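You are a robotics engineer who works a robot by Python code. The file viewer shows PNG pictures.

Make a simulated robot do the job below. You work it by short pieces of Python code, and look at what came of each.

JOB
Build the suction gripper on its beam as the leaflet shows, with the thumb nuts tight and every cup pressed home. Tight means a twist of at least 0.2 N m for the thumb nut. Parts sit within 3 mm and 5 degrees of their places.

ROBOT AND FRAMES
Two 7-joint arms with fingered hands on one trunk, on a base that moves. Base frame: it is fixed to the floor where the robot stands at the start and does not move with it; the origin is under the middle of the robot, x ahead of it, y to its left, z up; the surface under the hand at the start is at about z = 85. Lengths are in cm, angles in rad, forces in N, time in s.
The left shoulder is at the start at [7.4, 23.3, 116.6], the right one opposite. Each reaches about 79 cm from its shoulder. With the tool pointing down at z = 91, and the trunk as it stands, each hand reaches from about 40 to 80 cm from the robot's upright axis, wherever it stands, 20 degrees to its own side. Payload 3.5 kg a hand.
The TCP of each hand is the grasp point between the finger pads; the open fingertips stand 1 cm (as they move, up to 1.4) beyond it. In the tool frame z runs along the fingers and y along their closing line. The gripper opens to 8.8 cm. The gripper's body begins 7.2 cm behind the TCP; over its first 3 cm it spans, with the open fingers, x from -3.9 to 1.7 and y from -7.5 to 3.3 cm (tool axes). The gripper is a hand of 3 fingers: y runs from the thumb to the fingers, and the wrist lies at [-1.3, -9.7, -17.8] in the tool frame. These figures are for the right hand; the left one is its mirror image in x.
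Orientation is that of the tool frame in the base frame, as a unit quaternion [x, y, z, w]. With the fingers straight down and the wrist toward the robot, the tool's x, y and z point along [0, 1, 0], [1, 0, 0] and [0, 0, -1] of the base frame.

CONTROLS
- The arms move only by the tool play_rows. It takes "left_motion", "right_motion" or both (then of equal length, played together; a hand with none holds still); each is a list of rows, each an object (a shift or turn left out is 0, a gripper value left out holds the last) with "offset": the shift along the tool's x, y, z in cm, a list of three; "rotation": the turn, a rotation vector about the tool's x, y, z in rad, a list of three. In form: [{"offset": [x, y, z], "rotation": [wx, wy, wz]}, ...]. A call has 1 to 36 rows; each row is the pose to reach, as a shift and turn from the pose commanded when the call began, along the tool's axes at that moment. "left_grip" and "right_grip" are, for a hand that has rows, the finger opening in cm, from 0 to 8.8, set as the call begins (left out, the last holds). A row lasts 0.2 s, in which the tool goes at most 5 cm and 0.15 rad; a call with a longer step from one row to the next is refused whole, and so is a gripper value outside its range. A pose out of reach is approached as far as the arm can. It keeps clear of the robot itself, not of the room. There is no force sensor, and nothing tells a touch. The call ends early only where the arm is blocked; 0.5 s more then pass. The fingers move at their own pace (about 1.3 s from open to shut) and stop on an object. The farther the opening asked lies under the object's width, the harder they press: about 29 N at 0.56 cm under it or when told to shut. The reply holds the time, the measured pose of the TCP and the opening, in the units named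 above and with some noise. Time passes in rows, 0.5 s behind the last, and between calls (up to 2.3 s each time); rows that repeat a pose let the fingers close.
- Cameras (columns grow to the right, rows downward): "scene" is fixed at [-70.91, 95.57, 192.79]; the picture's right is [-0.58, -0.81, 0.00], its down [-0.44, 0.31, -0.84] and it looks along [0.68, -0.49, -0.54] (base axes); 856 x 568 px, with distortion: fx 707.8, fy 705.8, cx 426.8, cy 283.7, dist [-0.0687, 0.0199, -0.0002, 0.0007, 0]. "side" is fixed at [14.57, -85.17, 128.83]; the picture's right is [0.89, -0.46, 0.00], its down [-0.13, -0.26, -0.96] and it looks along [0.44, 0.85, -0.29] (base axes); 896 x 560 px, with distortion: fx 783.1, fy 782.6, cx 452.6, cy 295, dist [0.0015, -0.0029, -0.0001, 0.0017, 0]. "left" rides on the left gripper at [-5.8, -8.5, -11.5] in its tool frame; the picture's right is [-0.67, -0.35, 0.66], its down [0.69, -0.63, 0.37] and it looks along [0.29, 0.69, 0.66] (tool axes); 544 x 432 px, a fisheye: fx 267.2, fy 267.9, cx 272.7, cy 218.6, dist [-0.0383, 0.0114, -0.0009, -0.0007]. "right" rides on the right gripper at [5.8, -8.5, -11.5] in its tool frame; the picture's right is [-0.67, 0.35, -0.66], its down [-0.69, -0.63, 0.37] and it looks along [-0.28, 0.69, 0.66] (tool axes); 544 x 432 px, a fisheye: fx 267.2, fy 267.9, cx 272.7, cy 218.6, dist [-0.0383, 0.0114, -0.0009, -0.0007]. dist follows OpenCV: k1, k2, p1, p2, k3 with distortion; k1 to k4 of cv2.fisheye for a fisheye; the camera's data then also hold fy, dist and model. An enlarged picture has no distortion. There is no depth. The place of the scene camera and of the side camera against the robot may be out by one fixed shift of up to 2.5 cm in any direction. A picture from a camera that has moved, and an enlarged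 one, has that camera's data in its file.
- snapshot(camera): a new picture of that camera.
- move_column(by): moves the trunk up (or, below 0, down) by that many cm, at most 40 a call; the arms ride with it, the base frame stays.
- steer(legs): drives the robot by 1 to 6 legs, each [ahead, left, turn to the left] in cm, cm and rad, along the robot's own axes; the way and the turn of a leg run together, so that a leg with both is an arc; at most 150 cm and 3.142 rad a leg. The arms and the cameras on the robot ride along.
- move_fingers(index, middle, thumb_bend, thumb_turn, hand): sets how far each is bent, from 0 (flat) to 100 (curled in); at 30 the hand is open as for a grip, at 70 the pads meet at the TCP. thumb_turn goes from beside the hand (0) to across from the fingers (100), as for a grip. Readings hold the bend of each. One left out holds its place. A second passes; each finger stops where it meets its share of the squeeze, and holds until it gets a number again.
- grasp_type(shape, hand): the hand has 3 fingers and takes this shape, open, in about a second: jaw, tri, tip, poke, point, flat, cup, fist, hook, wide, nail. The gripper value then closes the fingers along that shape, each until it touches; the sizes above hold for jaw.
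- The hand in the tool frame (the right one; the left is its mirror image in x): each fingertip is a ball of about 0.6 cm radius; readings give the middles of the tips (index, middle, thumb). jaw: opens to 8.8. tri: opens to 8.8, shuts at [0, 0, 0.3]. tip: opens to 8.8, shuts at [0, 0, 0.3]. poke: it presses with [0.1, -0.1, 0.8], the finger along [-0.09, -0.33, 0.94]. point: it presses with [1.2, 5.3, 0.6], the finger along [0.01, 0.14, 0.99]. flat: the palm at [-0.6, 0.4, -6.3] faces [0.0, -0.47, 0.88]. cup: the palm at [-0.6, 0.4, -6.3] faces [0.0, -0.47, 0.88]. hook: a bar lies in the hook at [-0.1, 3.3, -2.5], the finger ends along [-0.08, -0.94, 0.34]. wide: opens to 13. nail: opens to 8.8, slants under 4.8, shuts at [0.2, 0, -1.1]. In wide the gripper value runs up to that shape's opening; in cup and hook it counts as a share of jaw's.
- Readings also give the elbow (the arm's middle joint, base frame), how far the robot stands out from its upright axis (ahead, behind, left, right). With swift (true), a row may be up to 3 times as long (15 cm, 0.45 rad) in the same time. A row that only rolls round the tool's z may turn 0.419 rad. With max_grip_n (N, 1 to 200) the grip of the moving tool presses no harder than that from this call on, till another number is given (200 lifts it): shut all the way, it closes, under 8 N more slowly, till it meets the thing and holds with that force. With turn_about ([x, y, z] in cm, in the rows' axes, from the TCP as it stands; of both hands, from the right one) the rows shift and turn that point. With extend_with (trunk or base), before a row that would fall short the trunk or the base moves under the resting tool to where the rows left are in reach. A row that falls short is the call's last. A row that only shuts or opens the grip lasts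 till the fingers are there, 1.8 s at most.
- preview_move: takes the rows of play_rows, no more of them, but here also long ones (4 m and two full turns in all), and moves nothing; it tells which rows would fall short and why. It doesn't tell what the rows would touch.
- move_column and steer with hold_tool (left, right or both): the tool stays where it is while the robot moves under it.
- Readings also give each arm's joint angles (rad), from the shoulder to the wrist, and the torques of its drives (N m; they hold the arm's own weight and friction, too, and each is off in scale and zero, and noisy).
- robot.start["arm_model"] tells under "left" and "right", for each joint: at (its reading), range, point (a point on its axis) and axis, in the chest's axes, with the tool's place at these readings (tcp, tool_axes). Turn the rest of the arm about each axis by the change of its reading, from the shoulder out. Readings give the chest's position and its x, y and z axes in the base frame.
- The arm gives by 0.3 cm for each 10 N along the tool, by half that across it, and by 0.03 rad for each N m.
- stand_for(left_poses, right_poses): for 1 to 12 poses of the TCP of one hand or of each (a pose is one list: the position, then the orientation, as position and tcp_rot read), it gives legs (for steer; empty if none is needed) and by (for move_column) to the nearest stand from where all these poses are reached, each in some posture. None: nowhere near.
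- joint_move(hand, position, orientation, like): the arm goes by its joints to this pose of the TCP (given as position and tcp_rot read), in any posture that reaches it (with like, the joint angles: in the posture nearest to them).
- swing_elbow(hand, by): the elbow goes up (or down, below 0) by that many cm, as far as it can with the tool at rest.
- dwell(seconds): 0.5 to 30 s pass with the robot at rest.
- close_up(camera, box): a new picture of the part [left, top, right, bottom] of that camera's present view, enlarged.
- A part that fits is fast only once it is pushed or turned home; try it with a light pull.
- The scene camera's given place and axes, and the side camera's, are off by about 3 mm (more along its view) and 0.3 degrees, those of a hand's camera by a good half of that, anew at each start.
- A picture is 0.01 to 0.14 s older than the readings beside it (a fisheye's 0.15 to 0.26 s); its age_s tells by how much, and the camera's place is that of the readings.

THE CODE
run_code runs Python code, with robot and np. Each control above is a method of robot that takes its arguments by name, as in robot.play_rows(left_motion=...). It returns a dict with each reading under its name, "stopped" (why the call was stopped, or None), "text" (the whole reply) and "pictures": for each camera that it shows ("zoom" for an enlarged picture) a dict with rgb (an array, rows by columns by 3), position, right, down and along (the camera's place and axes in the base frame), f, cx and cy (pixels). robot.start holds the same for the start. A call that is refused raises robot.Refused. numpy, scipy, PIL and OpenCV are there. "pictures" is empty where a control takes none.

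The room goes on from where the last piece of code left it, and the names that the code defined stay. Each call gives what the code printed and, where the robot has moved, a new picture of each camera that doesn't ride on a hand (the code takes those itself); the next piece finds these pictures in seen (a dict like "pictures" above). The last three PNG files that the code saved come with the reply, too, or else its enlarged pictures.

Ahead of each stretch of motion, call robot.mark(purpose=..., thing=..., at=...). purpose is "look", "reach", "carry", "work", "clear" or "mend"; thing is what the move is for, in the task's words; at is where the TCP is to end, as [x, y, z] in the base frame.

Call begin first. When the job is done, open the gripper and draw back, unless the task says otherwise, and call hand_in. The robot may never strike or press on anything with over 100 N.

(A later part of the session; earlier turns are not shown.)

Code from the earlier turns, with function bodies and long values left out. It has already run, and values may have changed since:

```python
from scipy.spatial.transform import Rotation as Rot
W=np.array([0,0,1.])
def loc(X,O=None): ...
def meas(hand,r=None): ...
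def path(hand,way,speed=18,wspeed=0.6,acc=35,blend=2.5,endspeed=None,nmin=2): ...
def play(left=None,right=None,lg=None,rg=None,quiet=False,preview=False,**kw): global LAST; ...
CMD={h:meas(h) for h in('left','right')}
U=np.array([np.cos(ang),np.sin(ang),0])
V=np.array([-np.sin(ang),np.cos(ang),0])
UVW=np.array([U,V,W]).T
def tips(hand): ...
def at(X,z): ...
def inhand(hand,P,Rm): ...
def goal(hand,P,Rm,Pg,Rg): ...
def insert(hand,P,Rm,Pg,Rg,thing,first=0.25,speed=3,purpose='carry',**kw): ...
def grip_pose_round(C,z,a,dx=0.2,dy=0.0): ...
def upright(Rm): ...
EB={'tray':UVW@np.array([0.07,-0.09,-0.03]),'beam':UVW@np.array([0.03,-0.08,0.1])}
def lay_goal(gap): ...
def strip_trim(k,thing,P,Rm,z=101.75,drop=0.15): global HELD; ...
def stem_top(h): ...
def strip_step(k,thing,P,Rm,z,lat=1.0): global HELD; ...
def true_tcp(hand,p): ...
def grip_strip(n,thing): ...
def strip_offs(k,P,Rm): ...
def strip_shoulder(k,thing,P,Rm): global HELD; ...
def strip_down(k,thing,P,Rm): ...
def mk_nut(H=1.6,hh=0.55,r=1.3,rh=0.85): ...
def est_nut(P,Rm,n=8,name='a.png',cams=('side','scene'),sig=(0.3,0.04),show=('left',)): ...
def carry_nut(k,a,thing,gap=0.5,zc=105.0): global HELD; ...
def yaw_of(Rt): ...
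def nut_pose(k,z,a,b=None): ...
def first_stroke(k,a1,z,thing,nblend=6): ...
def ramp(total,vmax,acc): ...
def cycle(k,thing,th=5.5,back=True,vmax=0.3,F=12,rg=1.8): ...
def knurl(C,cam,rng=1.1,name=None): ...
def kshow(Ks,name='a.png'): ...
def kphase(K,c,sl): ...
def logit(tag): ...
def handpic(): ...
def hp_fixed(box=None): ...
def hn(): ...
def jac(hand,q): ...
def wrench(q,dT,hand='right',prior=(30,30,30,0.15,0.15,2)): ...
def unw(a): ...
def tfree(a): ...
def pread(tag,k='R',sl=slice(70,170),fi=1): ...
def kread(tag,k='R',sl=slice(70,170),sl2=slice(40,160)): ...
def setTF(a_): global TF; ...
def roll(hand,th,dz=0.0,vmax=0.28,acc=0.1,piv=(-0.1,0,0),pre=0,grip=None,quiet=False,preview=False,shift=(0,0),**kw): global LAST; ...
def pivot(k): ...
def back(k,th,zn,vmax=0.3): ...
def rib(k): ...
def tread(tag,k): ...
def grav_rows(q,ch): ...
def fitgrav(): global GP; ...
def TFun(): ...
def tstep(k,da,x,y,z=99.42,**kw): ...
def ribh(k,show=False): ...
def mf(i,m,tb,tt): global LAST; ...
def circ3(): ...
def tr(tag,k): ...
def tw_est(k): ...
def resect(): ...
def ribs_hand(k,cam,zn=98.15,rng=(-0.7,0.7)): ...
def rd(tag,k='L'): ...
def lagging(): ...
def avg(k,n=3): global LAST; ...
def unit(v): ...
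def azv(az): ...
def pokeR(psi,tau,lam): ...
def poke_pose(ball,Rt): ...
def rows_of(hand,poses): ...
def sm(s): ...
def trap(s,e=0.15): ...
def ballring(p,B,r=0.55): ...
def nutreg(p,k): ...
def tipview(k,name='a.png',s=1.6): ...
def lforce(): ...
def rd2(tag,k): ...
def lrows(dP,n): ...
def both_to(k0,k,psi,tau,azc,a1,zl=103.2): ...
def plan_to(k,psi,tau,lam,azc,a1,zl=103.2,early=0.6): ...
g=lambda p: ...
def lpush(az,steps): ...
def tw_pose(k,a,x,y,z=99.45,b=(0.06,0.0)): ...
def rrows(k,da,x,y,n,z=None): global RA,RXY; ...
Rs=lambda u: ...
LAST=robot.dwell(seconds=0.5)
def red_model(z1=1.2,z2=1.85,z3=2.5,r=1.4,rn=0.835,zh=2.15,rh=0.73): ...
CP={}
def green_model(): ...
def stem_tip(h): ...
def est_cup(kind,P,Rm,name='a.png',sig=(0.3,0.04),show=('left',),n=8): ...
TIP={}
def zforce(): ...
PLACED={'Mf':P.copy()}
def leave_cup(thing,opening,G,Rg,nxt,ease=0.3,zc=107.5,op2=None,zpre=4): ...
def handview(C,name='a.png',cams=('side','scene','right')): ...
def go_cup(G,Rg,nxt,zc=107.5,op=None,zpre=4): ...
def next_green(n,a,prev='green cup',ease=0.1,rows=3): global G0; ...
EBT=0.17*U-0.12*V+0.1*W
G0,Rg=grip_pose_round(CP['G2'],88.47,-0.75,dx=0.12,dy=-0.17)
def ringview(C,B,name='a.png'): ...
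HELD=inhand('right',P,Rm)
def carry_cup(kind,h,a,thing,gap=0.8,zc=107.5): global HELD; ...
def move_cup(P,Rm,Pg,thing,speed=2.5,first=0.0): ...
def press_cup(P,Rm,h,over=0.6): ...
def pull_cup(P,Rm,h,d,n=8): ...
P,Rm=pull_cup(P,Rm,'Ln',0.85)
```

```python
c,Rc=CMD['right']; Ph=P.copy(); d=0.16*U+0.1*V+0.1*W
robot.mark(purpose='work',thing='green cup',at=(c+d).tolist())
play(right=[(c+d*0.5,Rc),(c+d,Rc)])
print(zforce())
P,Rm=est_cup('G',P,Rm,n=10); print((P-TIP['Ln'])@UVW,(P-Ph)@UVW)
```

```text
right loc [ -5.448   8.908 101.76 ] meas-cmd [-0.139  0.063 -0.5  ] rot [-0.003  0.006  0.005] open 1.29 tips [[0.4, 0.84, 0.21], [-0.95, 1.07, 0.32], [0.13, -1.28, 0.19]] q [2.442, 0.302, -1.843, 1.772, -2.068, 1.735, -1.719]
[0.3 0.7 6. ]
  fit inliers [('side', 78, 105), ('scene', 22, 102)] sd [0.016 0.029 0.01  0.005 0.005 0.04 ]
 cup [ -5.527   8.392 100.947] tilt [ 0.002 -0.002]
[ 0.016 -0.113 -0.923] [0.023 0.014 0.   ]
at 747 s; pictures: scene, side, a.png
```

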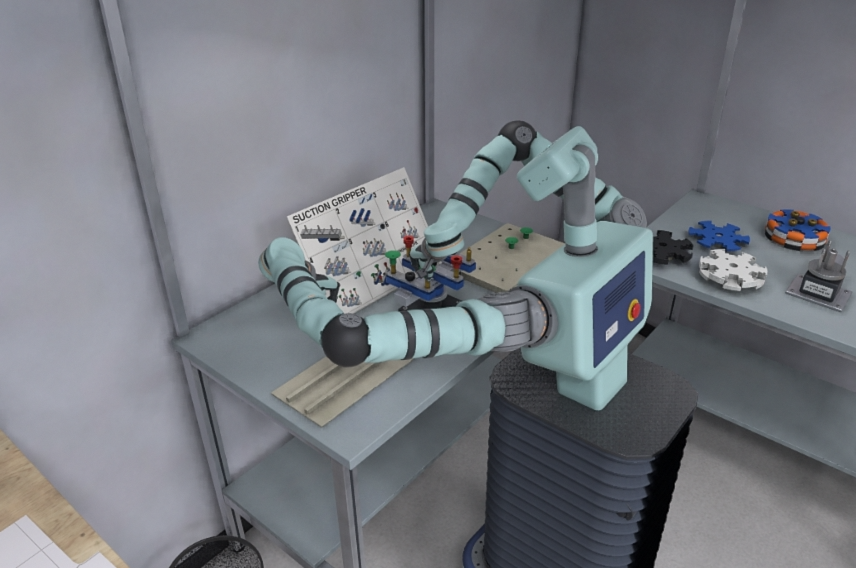

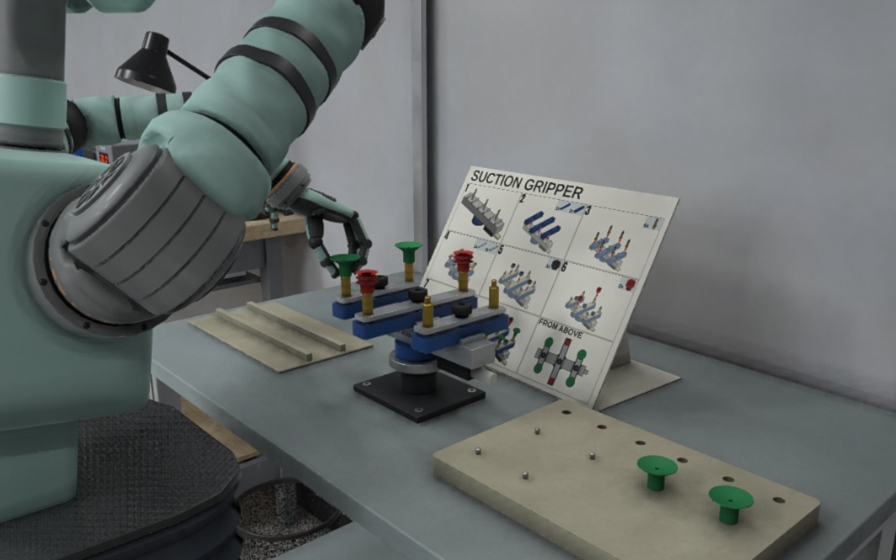

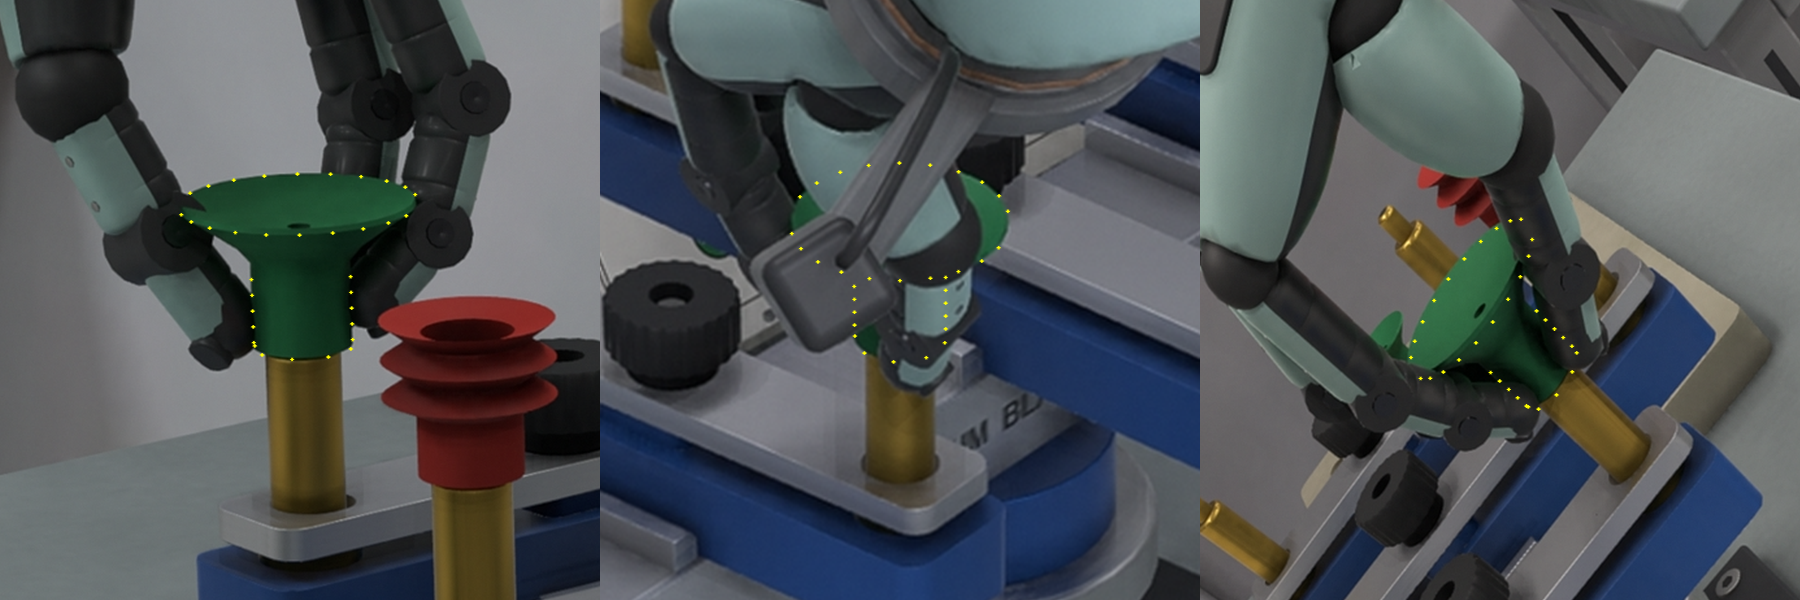

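```python
PLACED['Ln']=P.copy(); HSET=HELD
def next_green(n,a,prev='green cup',ease=0.3,rows=3):
    global G0
    G0,Rg=grip_pose_round(CP[n],88.5,a,dx=0.12,dy=-0.14); G=G0-EBT
    c,Rc=CMD['right']; zc=107.8
    def pth(): 
        c,Rc=CMD['right']; return path('right',[(at(c,zc),Rc,2.0),(at(G,zc),None,9),(G+[0,0,5],Rg,3),(G,Rg)],speed=18,acc=20,endspeed=10)
    r=play(right=pth(),preview=True); assert 'every row' in r['text']
    robot.mark(purpose='clear',thing=prev,at=at(c,zc).tolist())
    play(right=[(c-W*ease,Rc)]*rows,rg=5.3,quiet=True); print('open',LAST['right_opening'],LAST['right_fingertips'])
    assert LAST['right_opening']>4.2
    robot.mark(purpose='reach',thing='green cup',at=G.tolist())
    play(right=pth())
    print('err',(meas('right')[0]-G0)@UVW,'tool',meas('right')[1].T@(meas('right')[0]-G0))
    ringview(CP[n]+W*1.5,tips('right')); print([loc(t) for t in tips('right')],zforce())
print('meas-cmd',(meas('right')[0]-CMD['right'][0])@UVW)
EBT=0.1*U-0.03*V-0.1*W
next_green('G3',-0.65,rows=4)
```

```text
meas-cmd [-0.139  0.063 -0.5  ]
25 rows: every row is in reach
right fingertips at the last pose, as now bent (base frame): [[66.9, -30.5, 88.4], [66.6, -31.9, 88.3], [64.8, -30.1, 88.4]]
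open 4.53 [[0.44, 2.99, 0.29], [-0.89, 3.04, 0.25], [0.03, -3.18, 0.18]]
right loc [ -0.095 -37.119  88.69 ] meas-cmd [0.034 0.166 0.09 ] rot [-0.001  0.002  0.009] open 5.13 tips [[0.51, 3.14, 0.38], [-0.92, 3.19, 0.32], [0.04, -3.31, 0.18]] q [1.85, 1.58, -2.159, 2.058, -2.627, 1.131, -1.597]
err [-0.066  0.196  0.19 ] tool [ 0.117 -0.17  -0.19 ]
[array([  2.726, -38.589,  88.306]), array([  1.911, -39.765,  88.368]), array([ -2.725, -35.108,  88.514])] [-0.5  0.4  0.7]
at 754 s; pictures: scene, side, a.png
```

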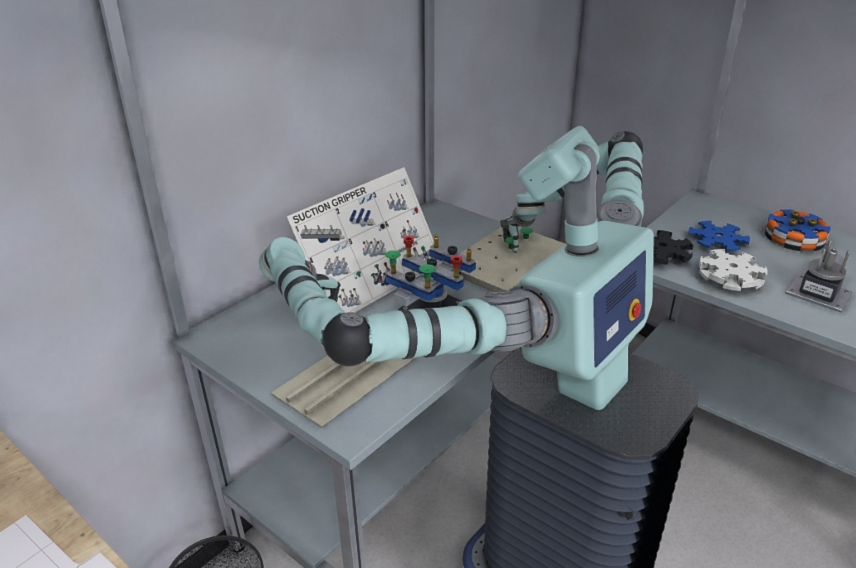

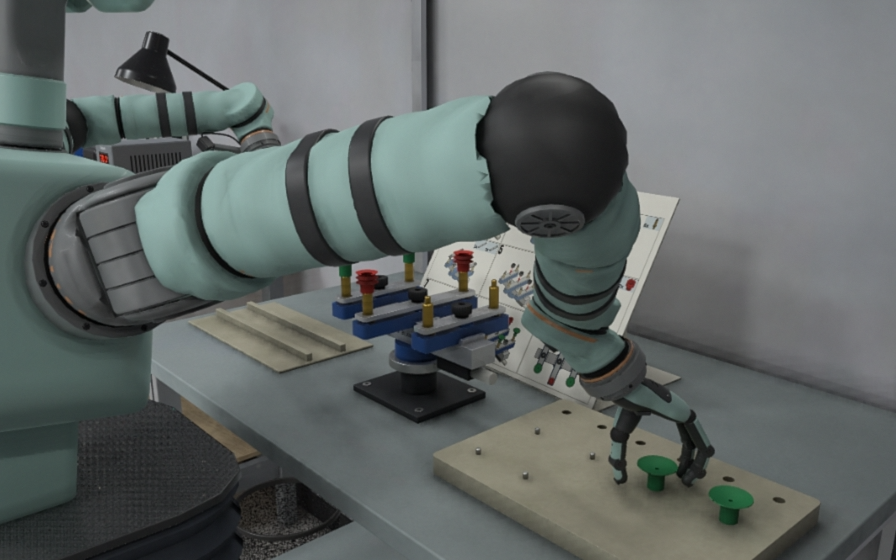

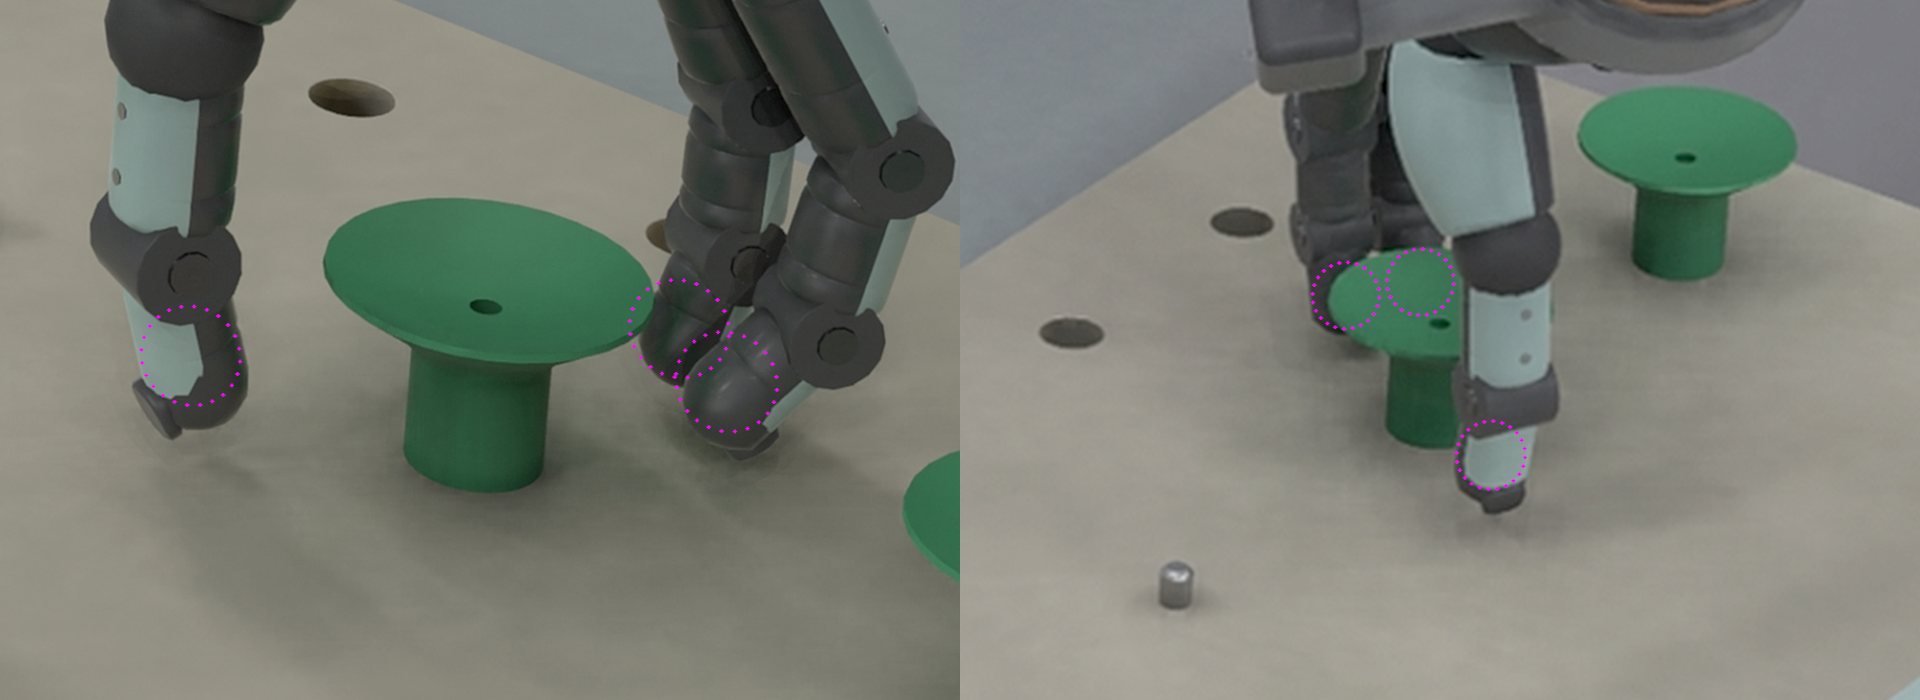

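```python
for h in ['Rf','Rn']:
    Ps,Rs_=stem_top(h); tp=Ps+Rs_[:,2]*4.7; print(h,loc(tp),loc(TIP[h]))
c,Rc=CMD['right']; c2=c-W*0.17+Rc[:,1]*0.08-Rc[:,0]*0.05
robot.mark(purpose='reach',thing='green cup',at=c2.tolist())
play(right=[(c2,Rc)]*5,rg=1.0,max_grip_n=12)
P,Rm=est_cup('G',CP['G3']+W*0.2,Rot.from_rotvec(0.15*Rc[:,1]).as_matrix()@UVW,show=('right',),sig=(0.3,0.15),n=16)
HELD=inhand('right',P,Rm); print(HELD[0],HELD[1][:,2],HSET[0],HSET[1][:,2], zforce(), [loc(t) for t in tips('right')])
```

```text
fixed: end [  5.564  -8.503 100.853] tilt [-0.003 -0.001]
  fit inliers [('side', 55, 96), ('scene', 62, 95)] sd [0.023 0.031 0.022 0.011 0.008 0.05 ]
 all:   end [  5.564  -8.503 100.852] tilt [-0.002 -0.   ]
Rf [  5.561  -8.504 101.852] [  5.566  -8.5   101.87 ]
 fixed: end [ -5.447  -8.478 100.85 ] tilt [-0.     0.002]
  fit inliers [('side', 40, 95), ('scene', 63, 95)] sd [0.021 0.032 0.017 0.011 0.007 0.05 ]
 all:   end [ -5.446  -8.478 100.85 ] tilt [-0.     0.002]
Rn [ -5.446  -8.476 101.85 ] [ -5.448  -8.477 101.87 ]
right loc [ -0.2   -37.361  88.43 ] meas-cmd [-0.104  0.013  0.   ] rot [-0.001  0.002  0.009] open 2.05 tips [[0.59, 1.22, 0.17], [-0.95, 1.2, 0.25], [0.02, -1.29, 0.1]] q [1.843, 1.578, -2.159, 2.053, -2.63, 1.126, -1.593]
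  fit inliers [('side', 67, 102), ('scene', 55, 105)] sd [0.016 0.017 0.012 0.004 0.013 0.15 ]
 cup [  0.028 -37.408  87.176] tilt [-0.027 -0.076]
[0.101 0.212 1.254] [-0.079  0.022 -0.997] [-0.136  0.038  0.928] [-0.285  0.089 -0.954] [ 0.3  0.3 -0.2] [array([  1.13 , -37.617,  88.258]), array([  0.193, -38.84 ,  88.18 ]), array([ -1.223, -36.573,  88.331])]
at 755 s; pictures: scene, side, a.png
```

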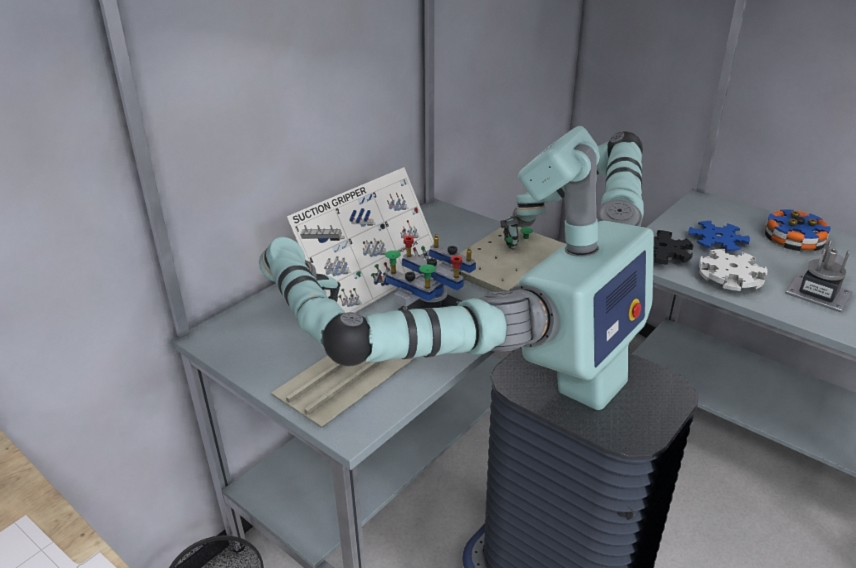

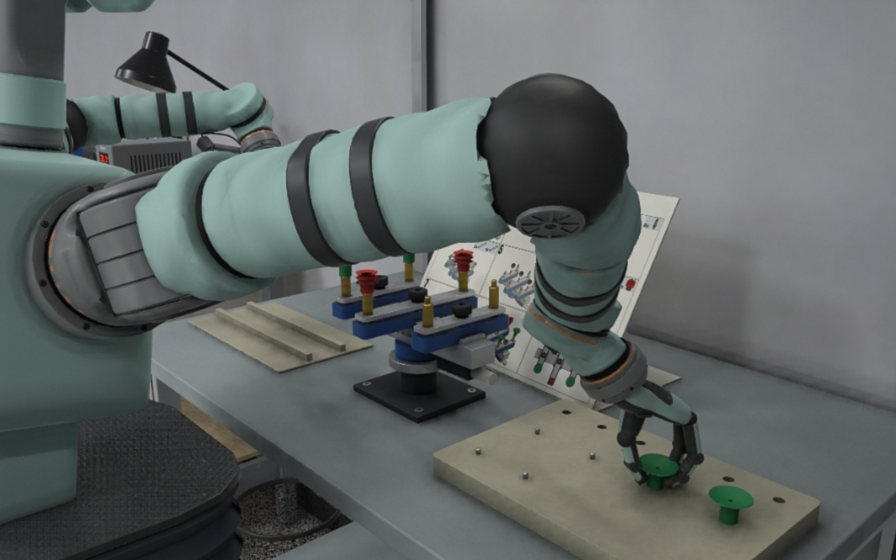

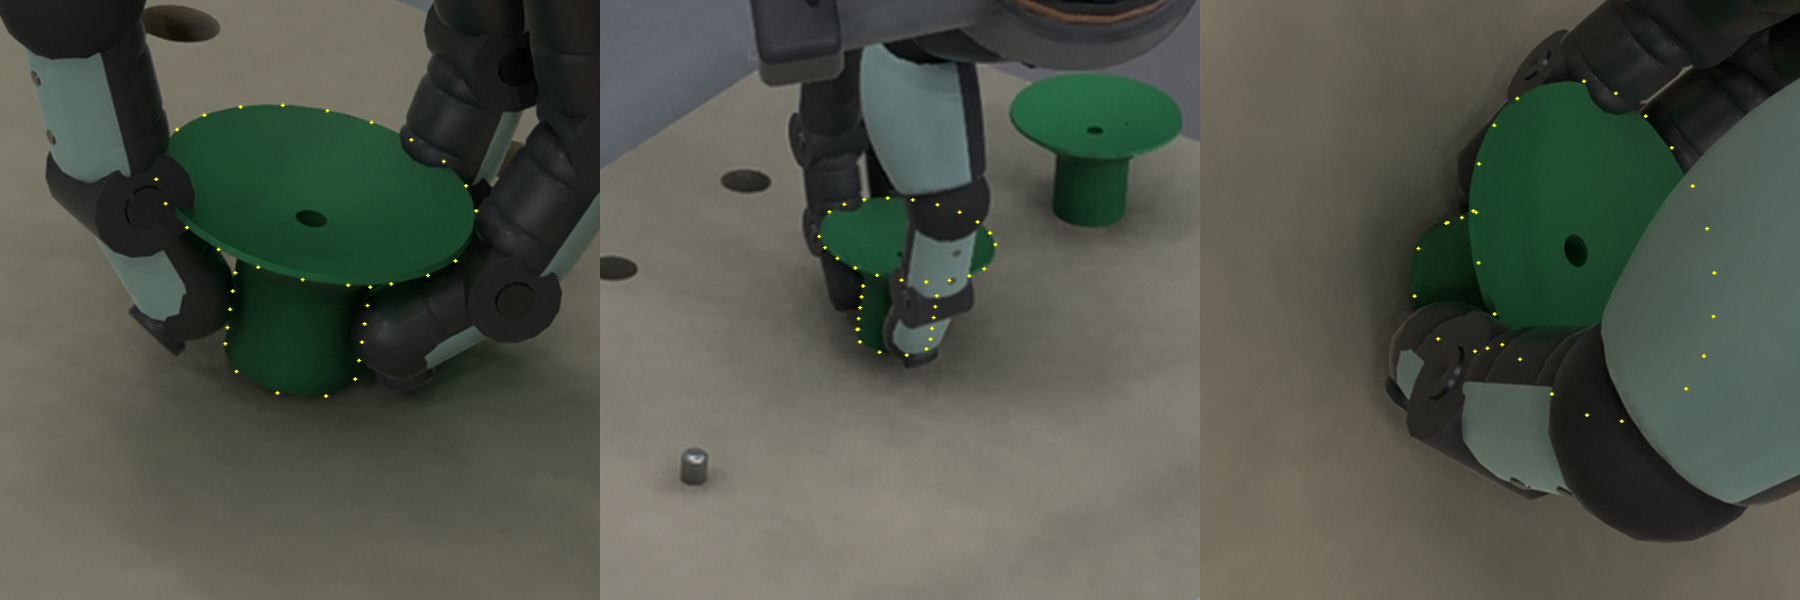

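```python
H0=HELD
ax=np.array([-0.2,0.06,0]); ax[2]=-np.sqrt(1-ax@ax); k=np.cross(H0[1][:,2],ax)
HELD=(np.array([-0.08,0.08,1.05]),Rot.from_rotvec(k).as_matrix()@H0[1])
EB['beam']=0.0*U+0.05*V+0.0*W
P,Rm=carry_cup('G','Rf',-0.2,'green cup',gap=0.7,zc=107.0); print(HELD[1][:,2])
```

```text
21 rows: every row is in reach
right fingertips at the last pose, as now bent (base frame): [[65.1, -0.5, 103.2], [65.1, -2.0, 103.5], [62.6, -1.2, 103.3]]
right loc [  5.465  -8.148 103.52 ] meas-cmd [-0.019  0.092 -0.056] rot [-0.003  0.008  0.003] open 1.82 tips [[0.5, 1.25, 0.27], [-0.88, 1.14, 0.26], [0.03, -1.47, 0.22]] q [2.217, 0.878, -1.888, 1.894, -2.297, 1.564, -1.977]
  fit inliers [('side', 65, 105), ('scene', 46, 103)] sd [0.015 0.019 0.009 0.009 0.008 0.15 ]
 cup [  5.641  -8.22  102.28 ] tilt [-0.041  0.042]
[0.219 0.121 1.23 ] [0.075 0.28  0.41 ] [-0.3 -0.3  0.5]
[-0.172  0.005 -0.985]
at 761 s; pictures: scene, side, a.png
```

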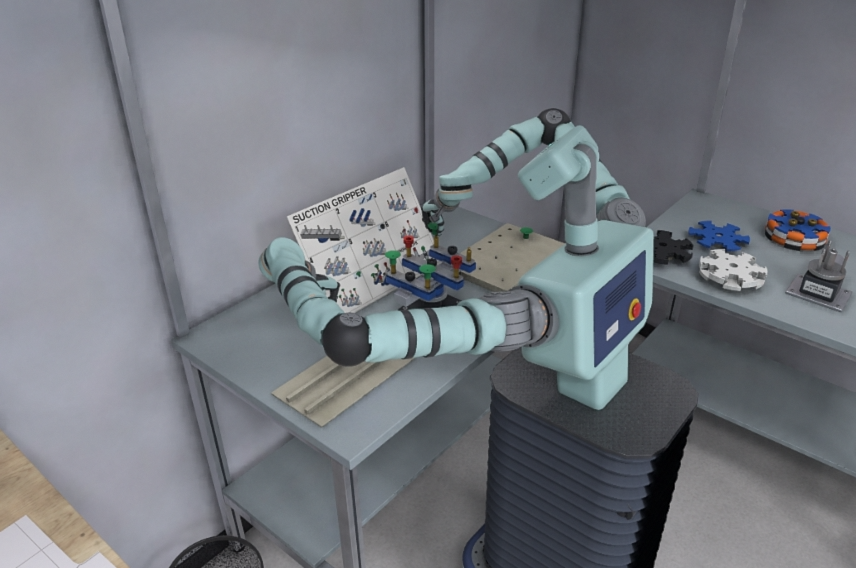

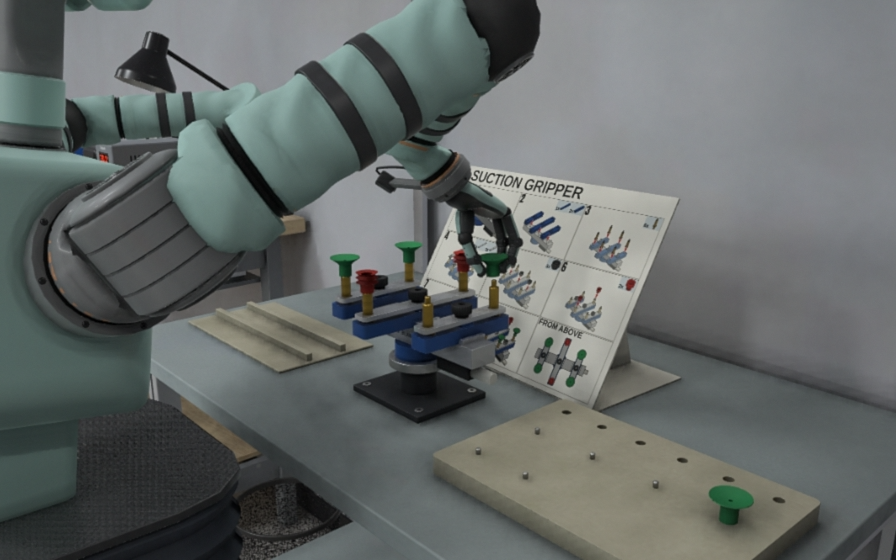

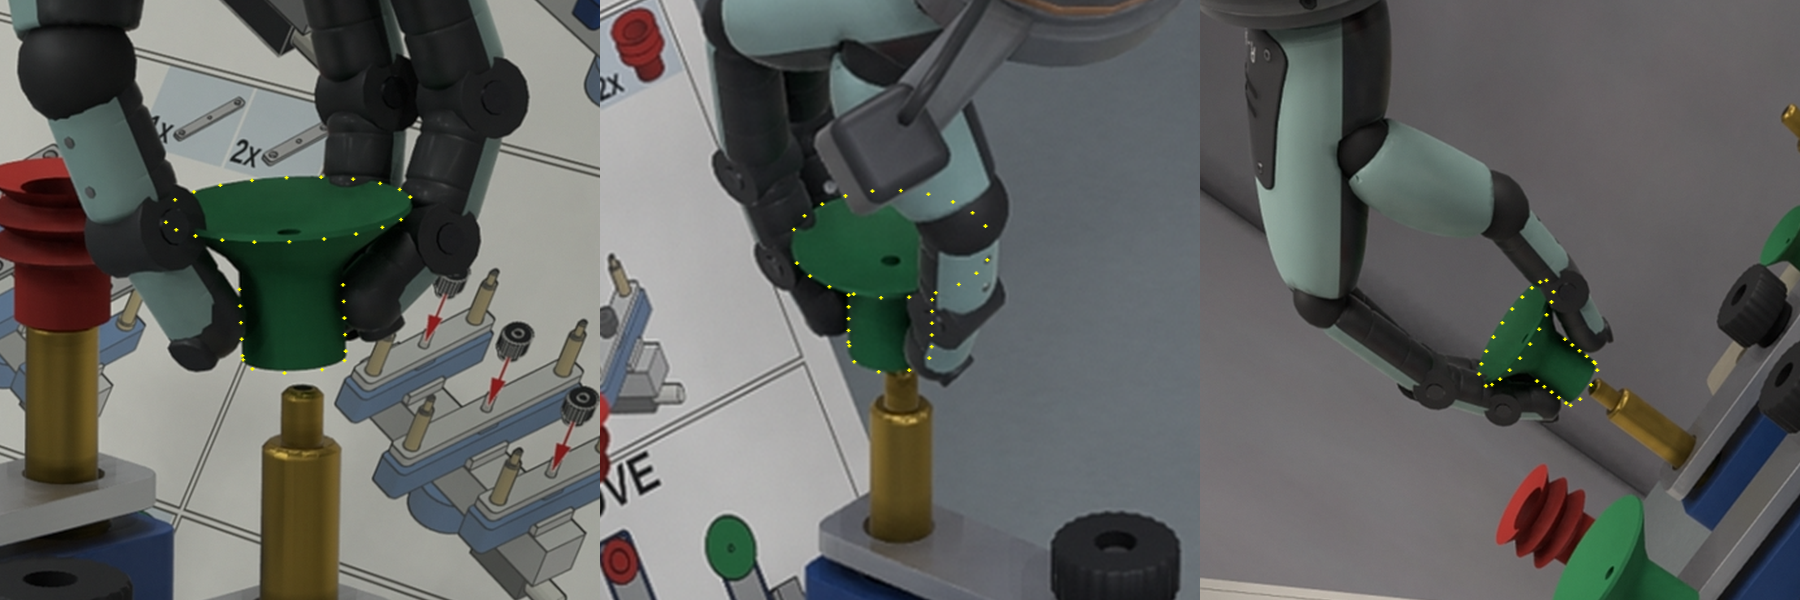

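```python
move_cup(P,Rm,TIP['Rf']+0.15*W,'green cup')
P,Rm=est_cup('G',TIP['Rf']+0.15*W,upright(Rm),sig=(0.3,0.08),n=14); e=(P-TIP['Rf'])@UVW; print(e,zforce())
if np.hypot(*e[:2])<0.12 and np.linalg.norm(Rm[:,2]@UVW[:,:2])<0.04 and e[2]>0.03:
    insert('right',P,Rm,at(TIP['Rf'],101.3),upright(Rm),'green cup',first=0.15,speed=2)
    print(zforce())
    P,Rm=est_cup('G',at(TIP['Rf'],101.3),upright(Rm),sig=(0.3,0.06),n=14)
    print((P-TIP['Rf'])@UVW)
```

```text
4 rows: every row is in reach
right fingertips at the last pose, as now bent (base frame): [[65.2, -0.9, 102.8], [65.1, -2.3, 103.2], [62.4, -1.5, 103.0]]
right loc [  5.426  -8.49  103.11 ] meas-cmd [-0.035  0.084 -0.21 ] rot [-0.002  0.005  0.003] open 1.82 tips [[0.5, 1.25, 0.27], [-0.88, 1.14, 0.26], [0.03, -1.47, 0.22]] q [2.19, 0.909, -1.869, 1.883, -2.255, 1.532, -2.002]
  fit inliers [('side', 62, 105), ('scene', 52, 103)] sd [0.015 0.02  0.009 0.005 0.006 0.08 ]
 cup [  5.596  -8.583 101.971] tilt [-0.004  0.002]
[ 0.03  -0.083  0.101] [0.5 0.3 0.1]
right loc [  5.427  -8.448 102.54 ] meas-cmd [-0.01   0.045 -0.109] rot [-0.007  0.002  0.003] open 1.76 tips [[0.5, 1.25, 0.27], [-0.88, 1.14, 0.26], [-0.08, -1.61, 0.25]] q [2.18, 0.904, -1.873, 1.887, -2.267, 1.529, -1.986]
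[-0.5  0.1  0.8]
  fit inliers [('side', 66, 104), ('scene', 51, 103)] sd [0.015 0.02  0.009 0.005 0.006 0.06 ]
 cup [  5.547  -8.504 101.303] tilt [-0.014 -0.011]
[-0.019 -0.004 -0.567]
at 763 s; pictures: scene, side, a.png
```

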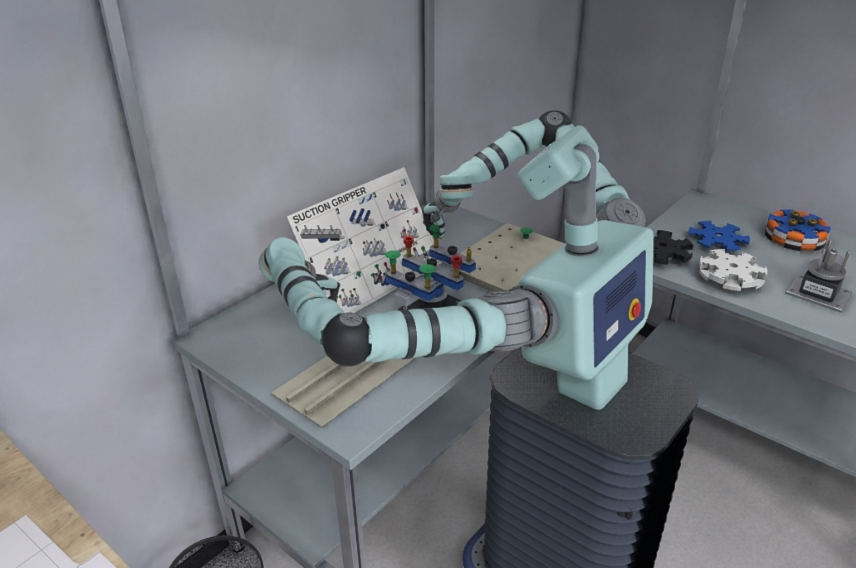

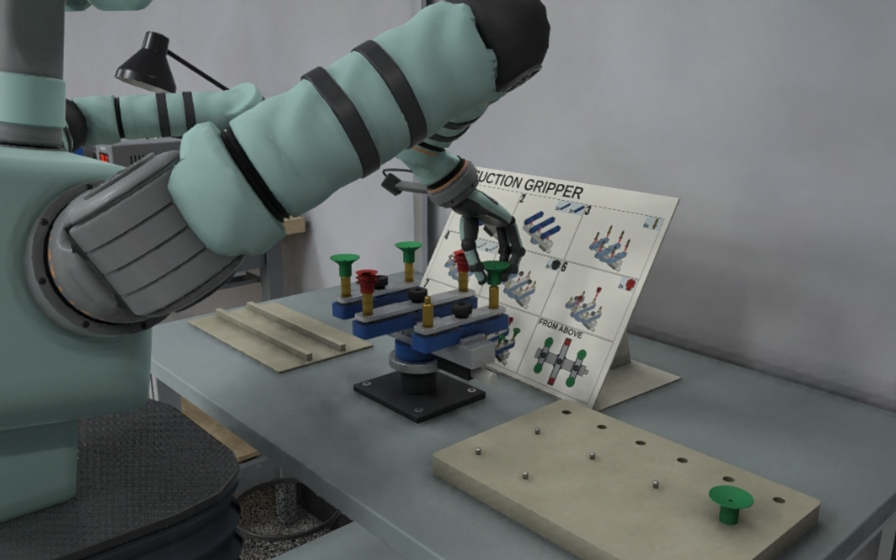

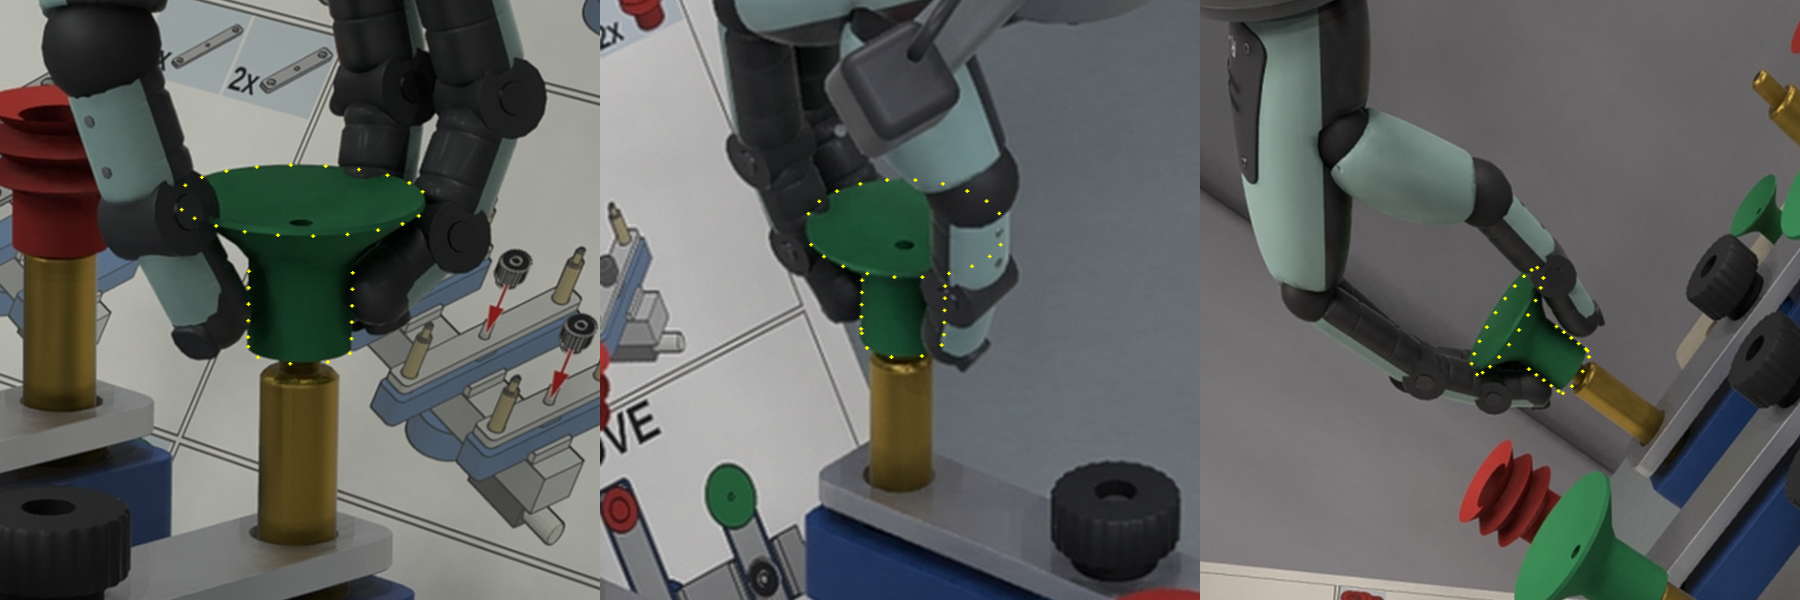

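```python
P,Rm=press_cup(P,Rm,'Rf',over=0.65)
```

```text
right loc [  5.34   -8.425 101.89 ] meas-cmd [-0.097  0.068  0.254] rot [-0.004 -0.003  0.004] open 1.73 tips [[0.45, 1.23, 0.21], [-0.88, 1.14, 0.26], [-0.02, -1.14, 0.09]] q [2.166, 0.899, -1.874, 1.892, -2.283, 1.518, -1.965]
[-1.9  1.6 -9.7]
  fit inliers [('side', 57, 104), ('scene', 45, 103)] sd [0.018 0.024 0.009 0.005 0.006 0.04 ]
 cup [  5.57   -8.503 100.94 ] tilt [ 0.007 -0.   ]
[ 0.004 -0.003 -0.93 ]
at 764 s; pictures: scene, side, a.png
```

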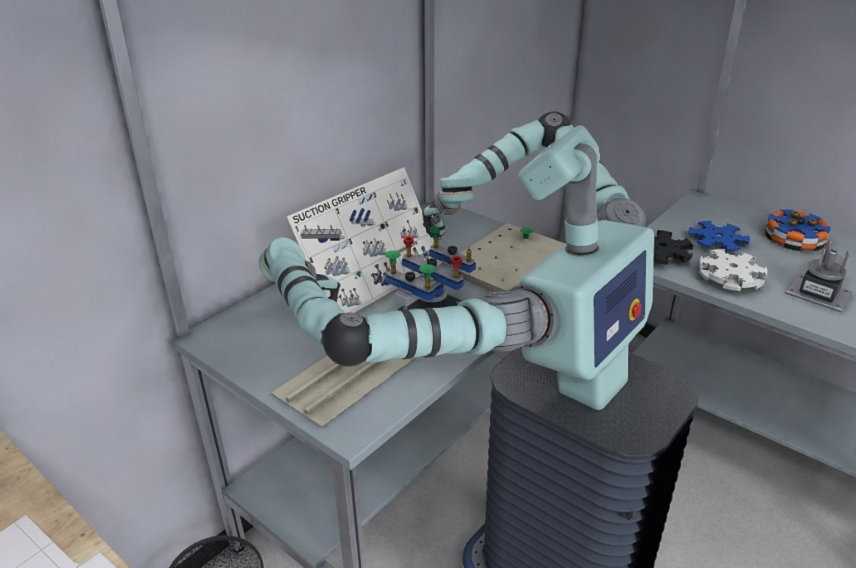

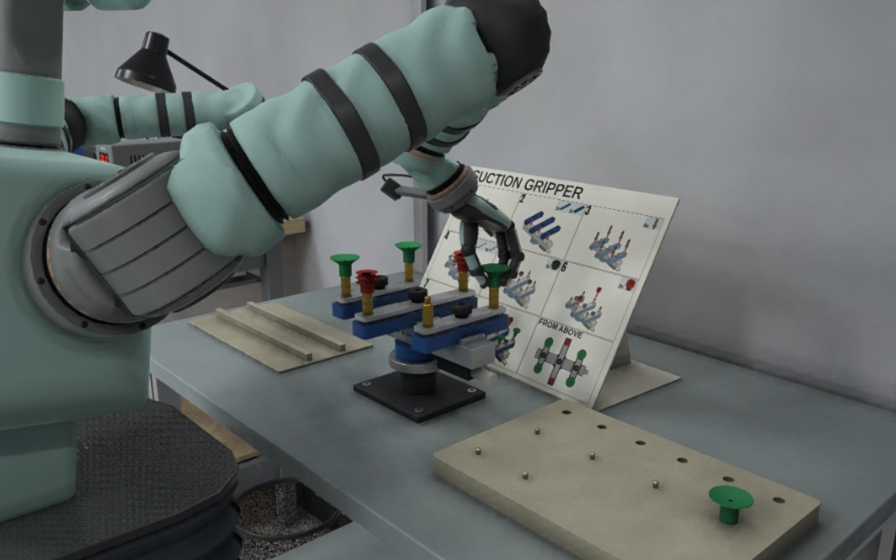

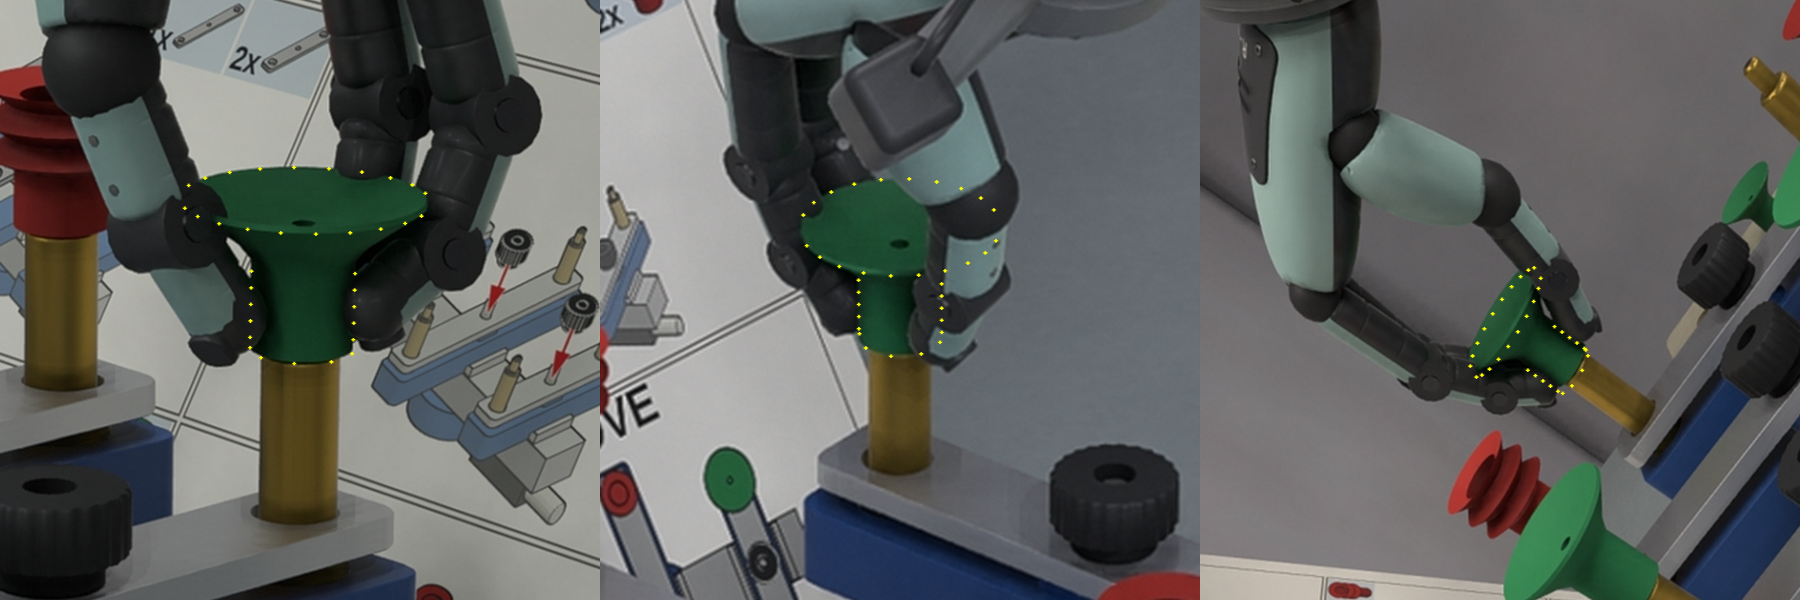

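```python
def pull_cup(P,Rm,h,d,n=8,lat=np.zeros(3)):
    c,Rc=CMD['right']; Ph=P.copy(); z0=meas('right')[0][2]
    robot.mark(purpose='work',thing='green cup',at=(c+W*d+lat).tolist())
    play(right=path('right',[(c+W*d+lat,Rc)],speed=2,acc=4),max_grip_n=n)
    print(zforce(),'hand rose',meas('right')[0][2]-z0)
    P,Rm=est_cup('G',P+W*0.05,Rm,n=10); print((P-TIP[h])@UVW,(P-Ph)@UVW); return P,Rm
P,Rm=pull_cup(P,Rm,'Rf',0.9,lat=0.07*U-0.03*V)
```

```text
right loc [  5.52   -8.525 102.45 ] meas-cmd [ 0.013 -0.002 -0.086] rot [-0.001  0.003  0.005] open 1.68 tips [[0.56, 1.2, 0.33], [-0.88, 1.14, 0.26], [0.01, -1.47, 0.19]] q [2.176, 0.906, -1.871, 1.883, -2.264, 1.522, -1.988]
[ 0.7  0.2 -0.7] hand rose 0.5600000000000023
  fit inliers [('side', 57, 104), ('scene', 52, 105)] sd [0.016 0.019 0.009 0.005 0.006 0.04 ]
 cup [  5.557  -8.463 101.431] tilt [ 0.024 -0.053]
[-0.009  0.037 -0.439] [-0.014  0.04   0.491]
at 766 s; pictures: scene, side, a.png
```

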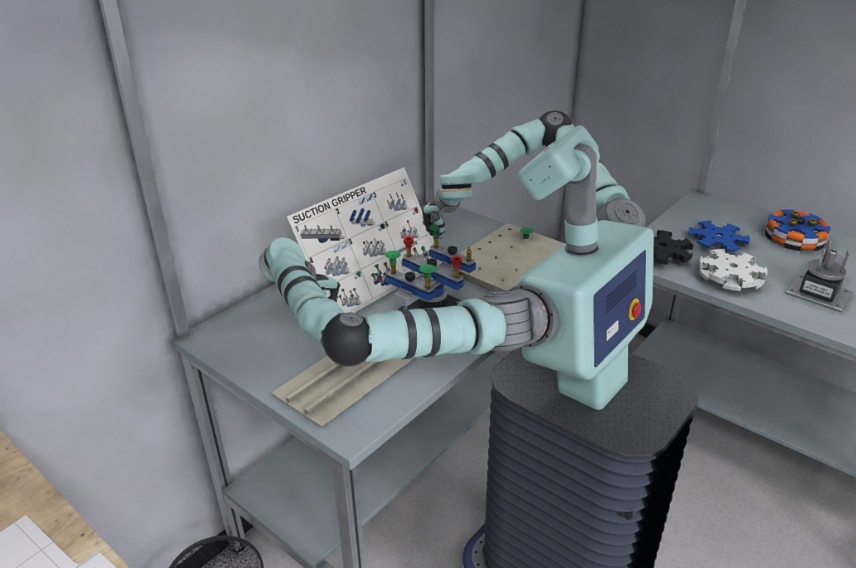

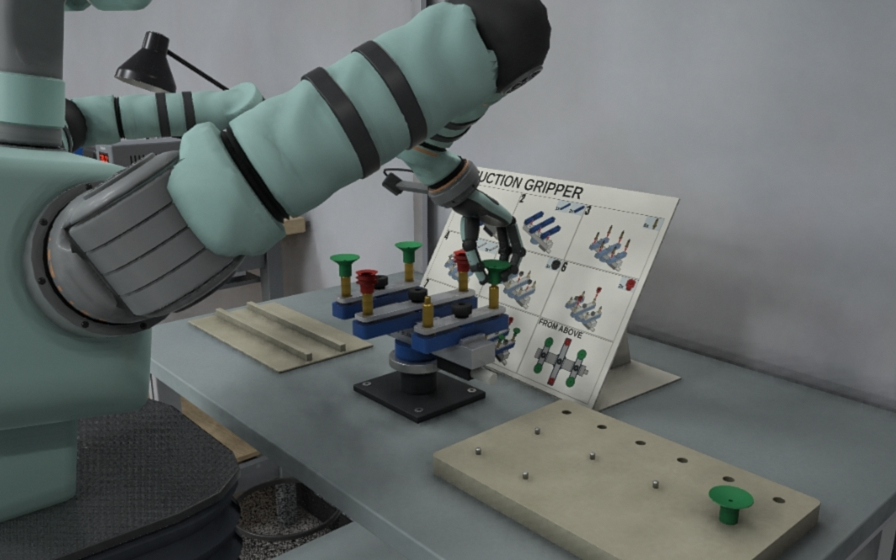

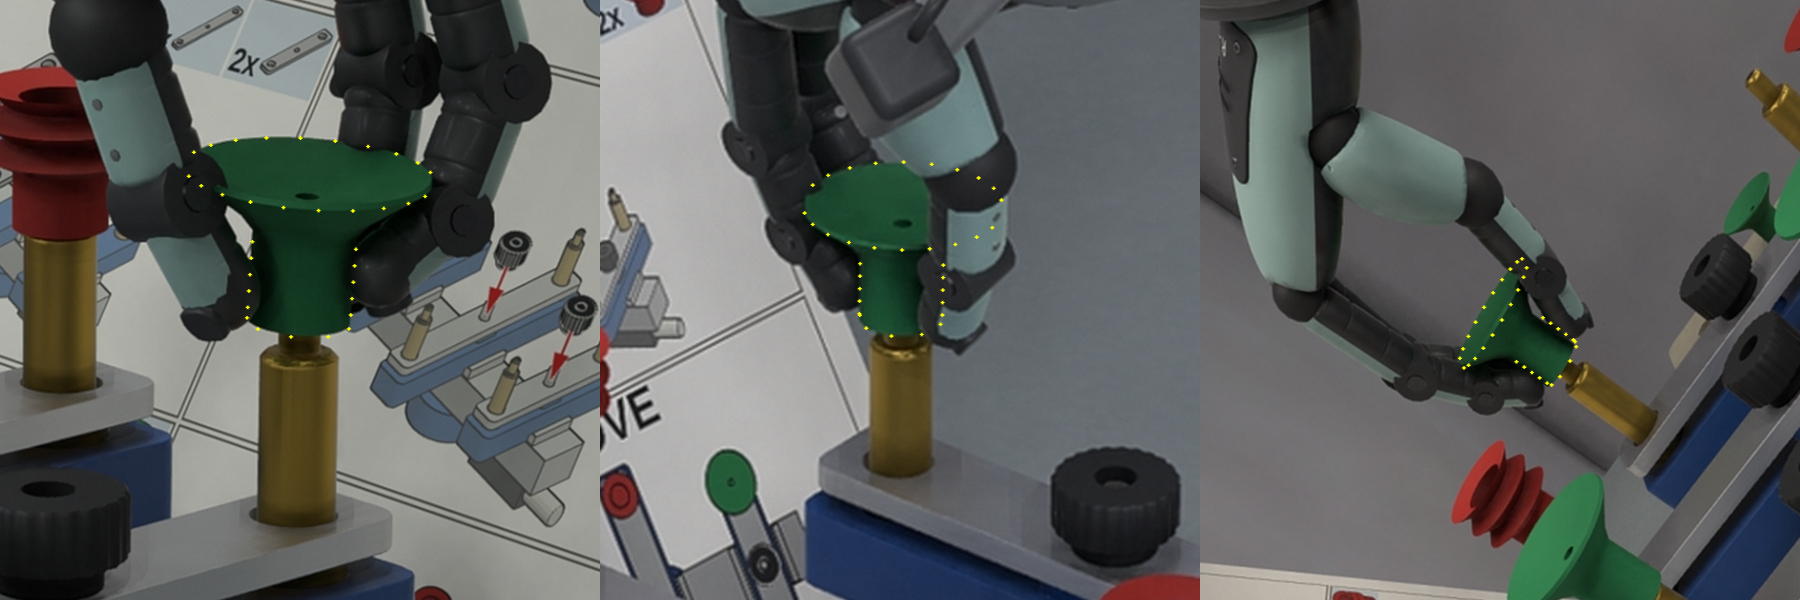

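```python
c,Rc=CMD['right']; Pg=TIP['Rf']+0.8*W
Pc,Rc2=goal('right',P,Rm,Pg,upright(Rm))
pp=path('right',[(c+W*0.6,Rc,0.3),(Pc,Rc2)],speed=3,wspeed=0.3,acc=5)
robot.mark(purpose='mend',thing='green cup',at=Pc.tolist())
play(right=pp,max_grip_n=12)
P,Rm=est_cup('G',Pg,upright(Rm),sig=(0.3,0.08),n=14); print((P-TIP['Rf'])@UVW,zforce())
```

```text
right loc [  5.393  -8.46  103.68 ] meas-cmd [-0.097  0.042 -0.095] rot [-0.005  0.004  0.004] open 1.73 tips [[0.56, 1.2, 0.33], [-0.87, 1.06, 0.15], [-0.04, -1.25, 0.13]] q [2.222, 0.878, -1.895, 1.88, -2.276, 1.567, -2.007]
  fit inliers [('side', 52, 104), ('scene', 46, 105)] sd [0.018 0.02  0.009 0.005 0.006 0.08 ]
 cup [  5.573  -8.424 102.61 ] tilt [ 0.017 -0.021]
[0.007 0.076 0.74 ] [-0.2  0.   0.4]
at 767 s; pictures: scene, side, a.png
```

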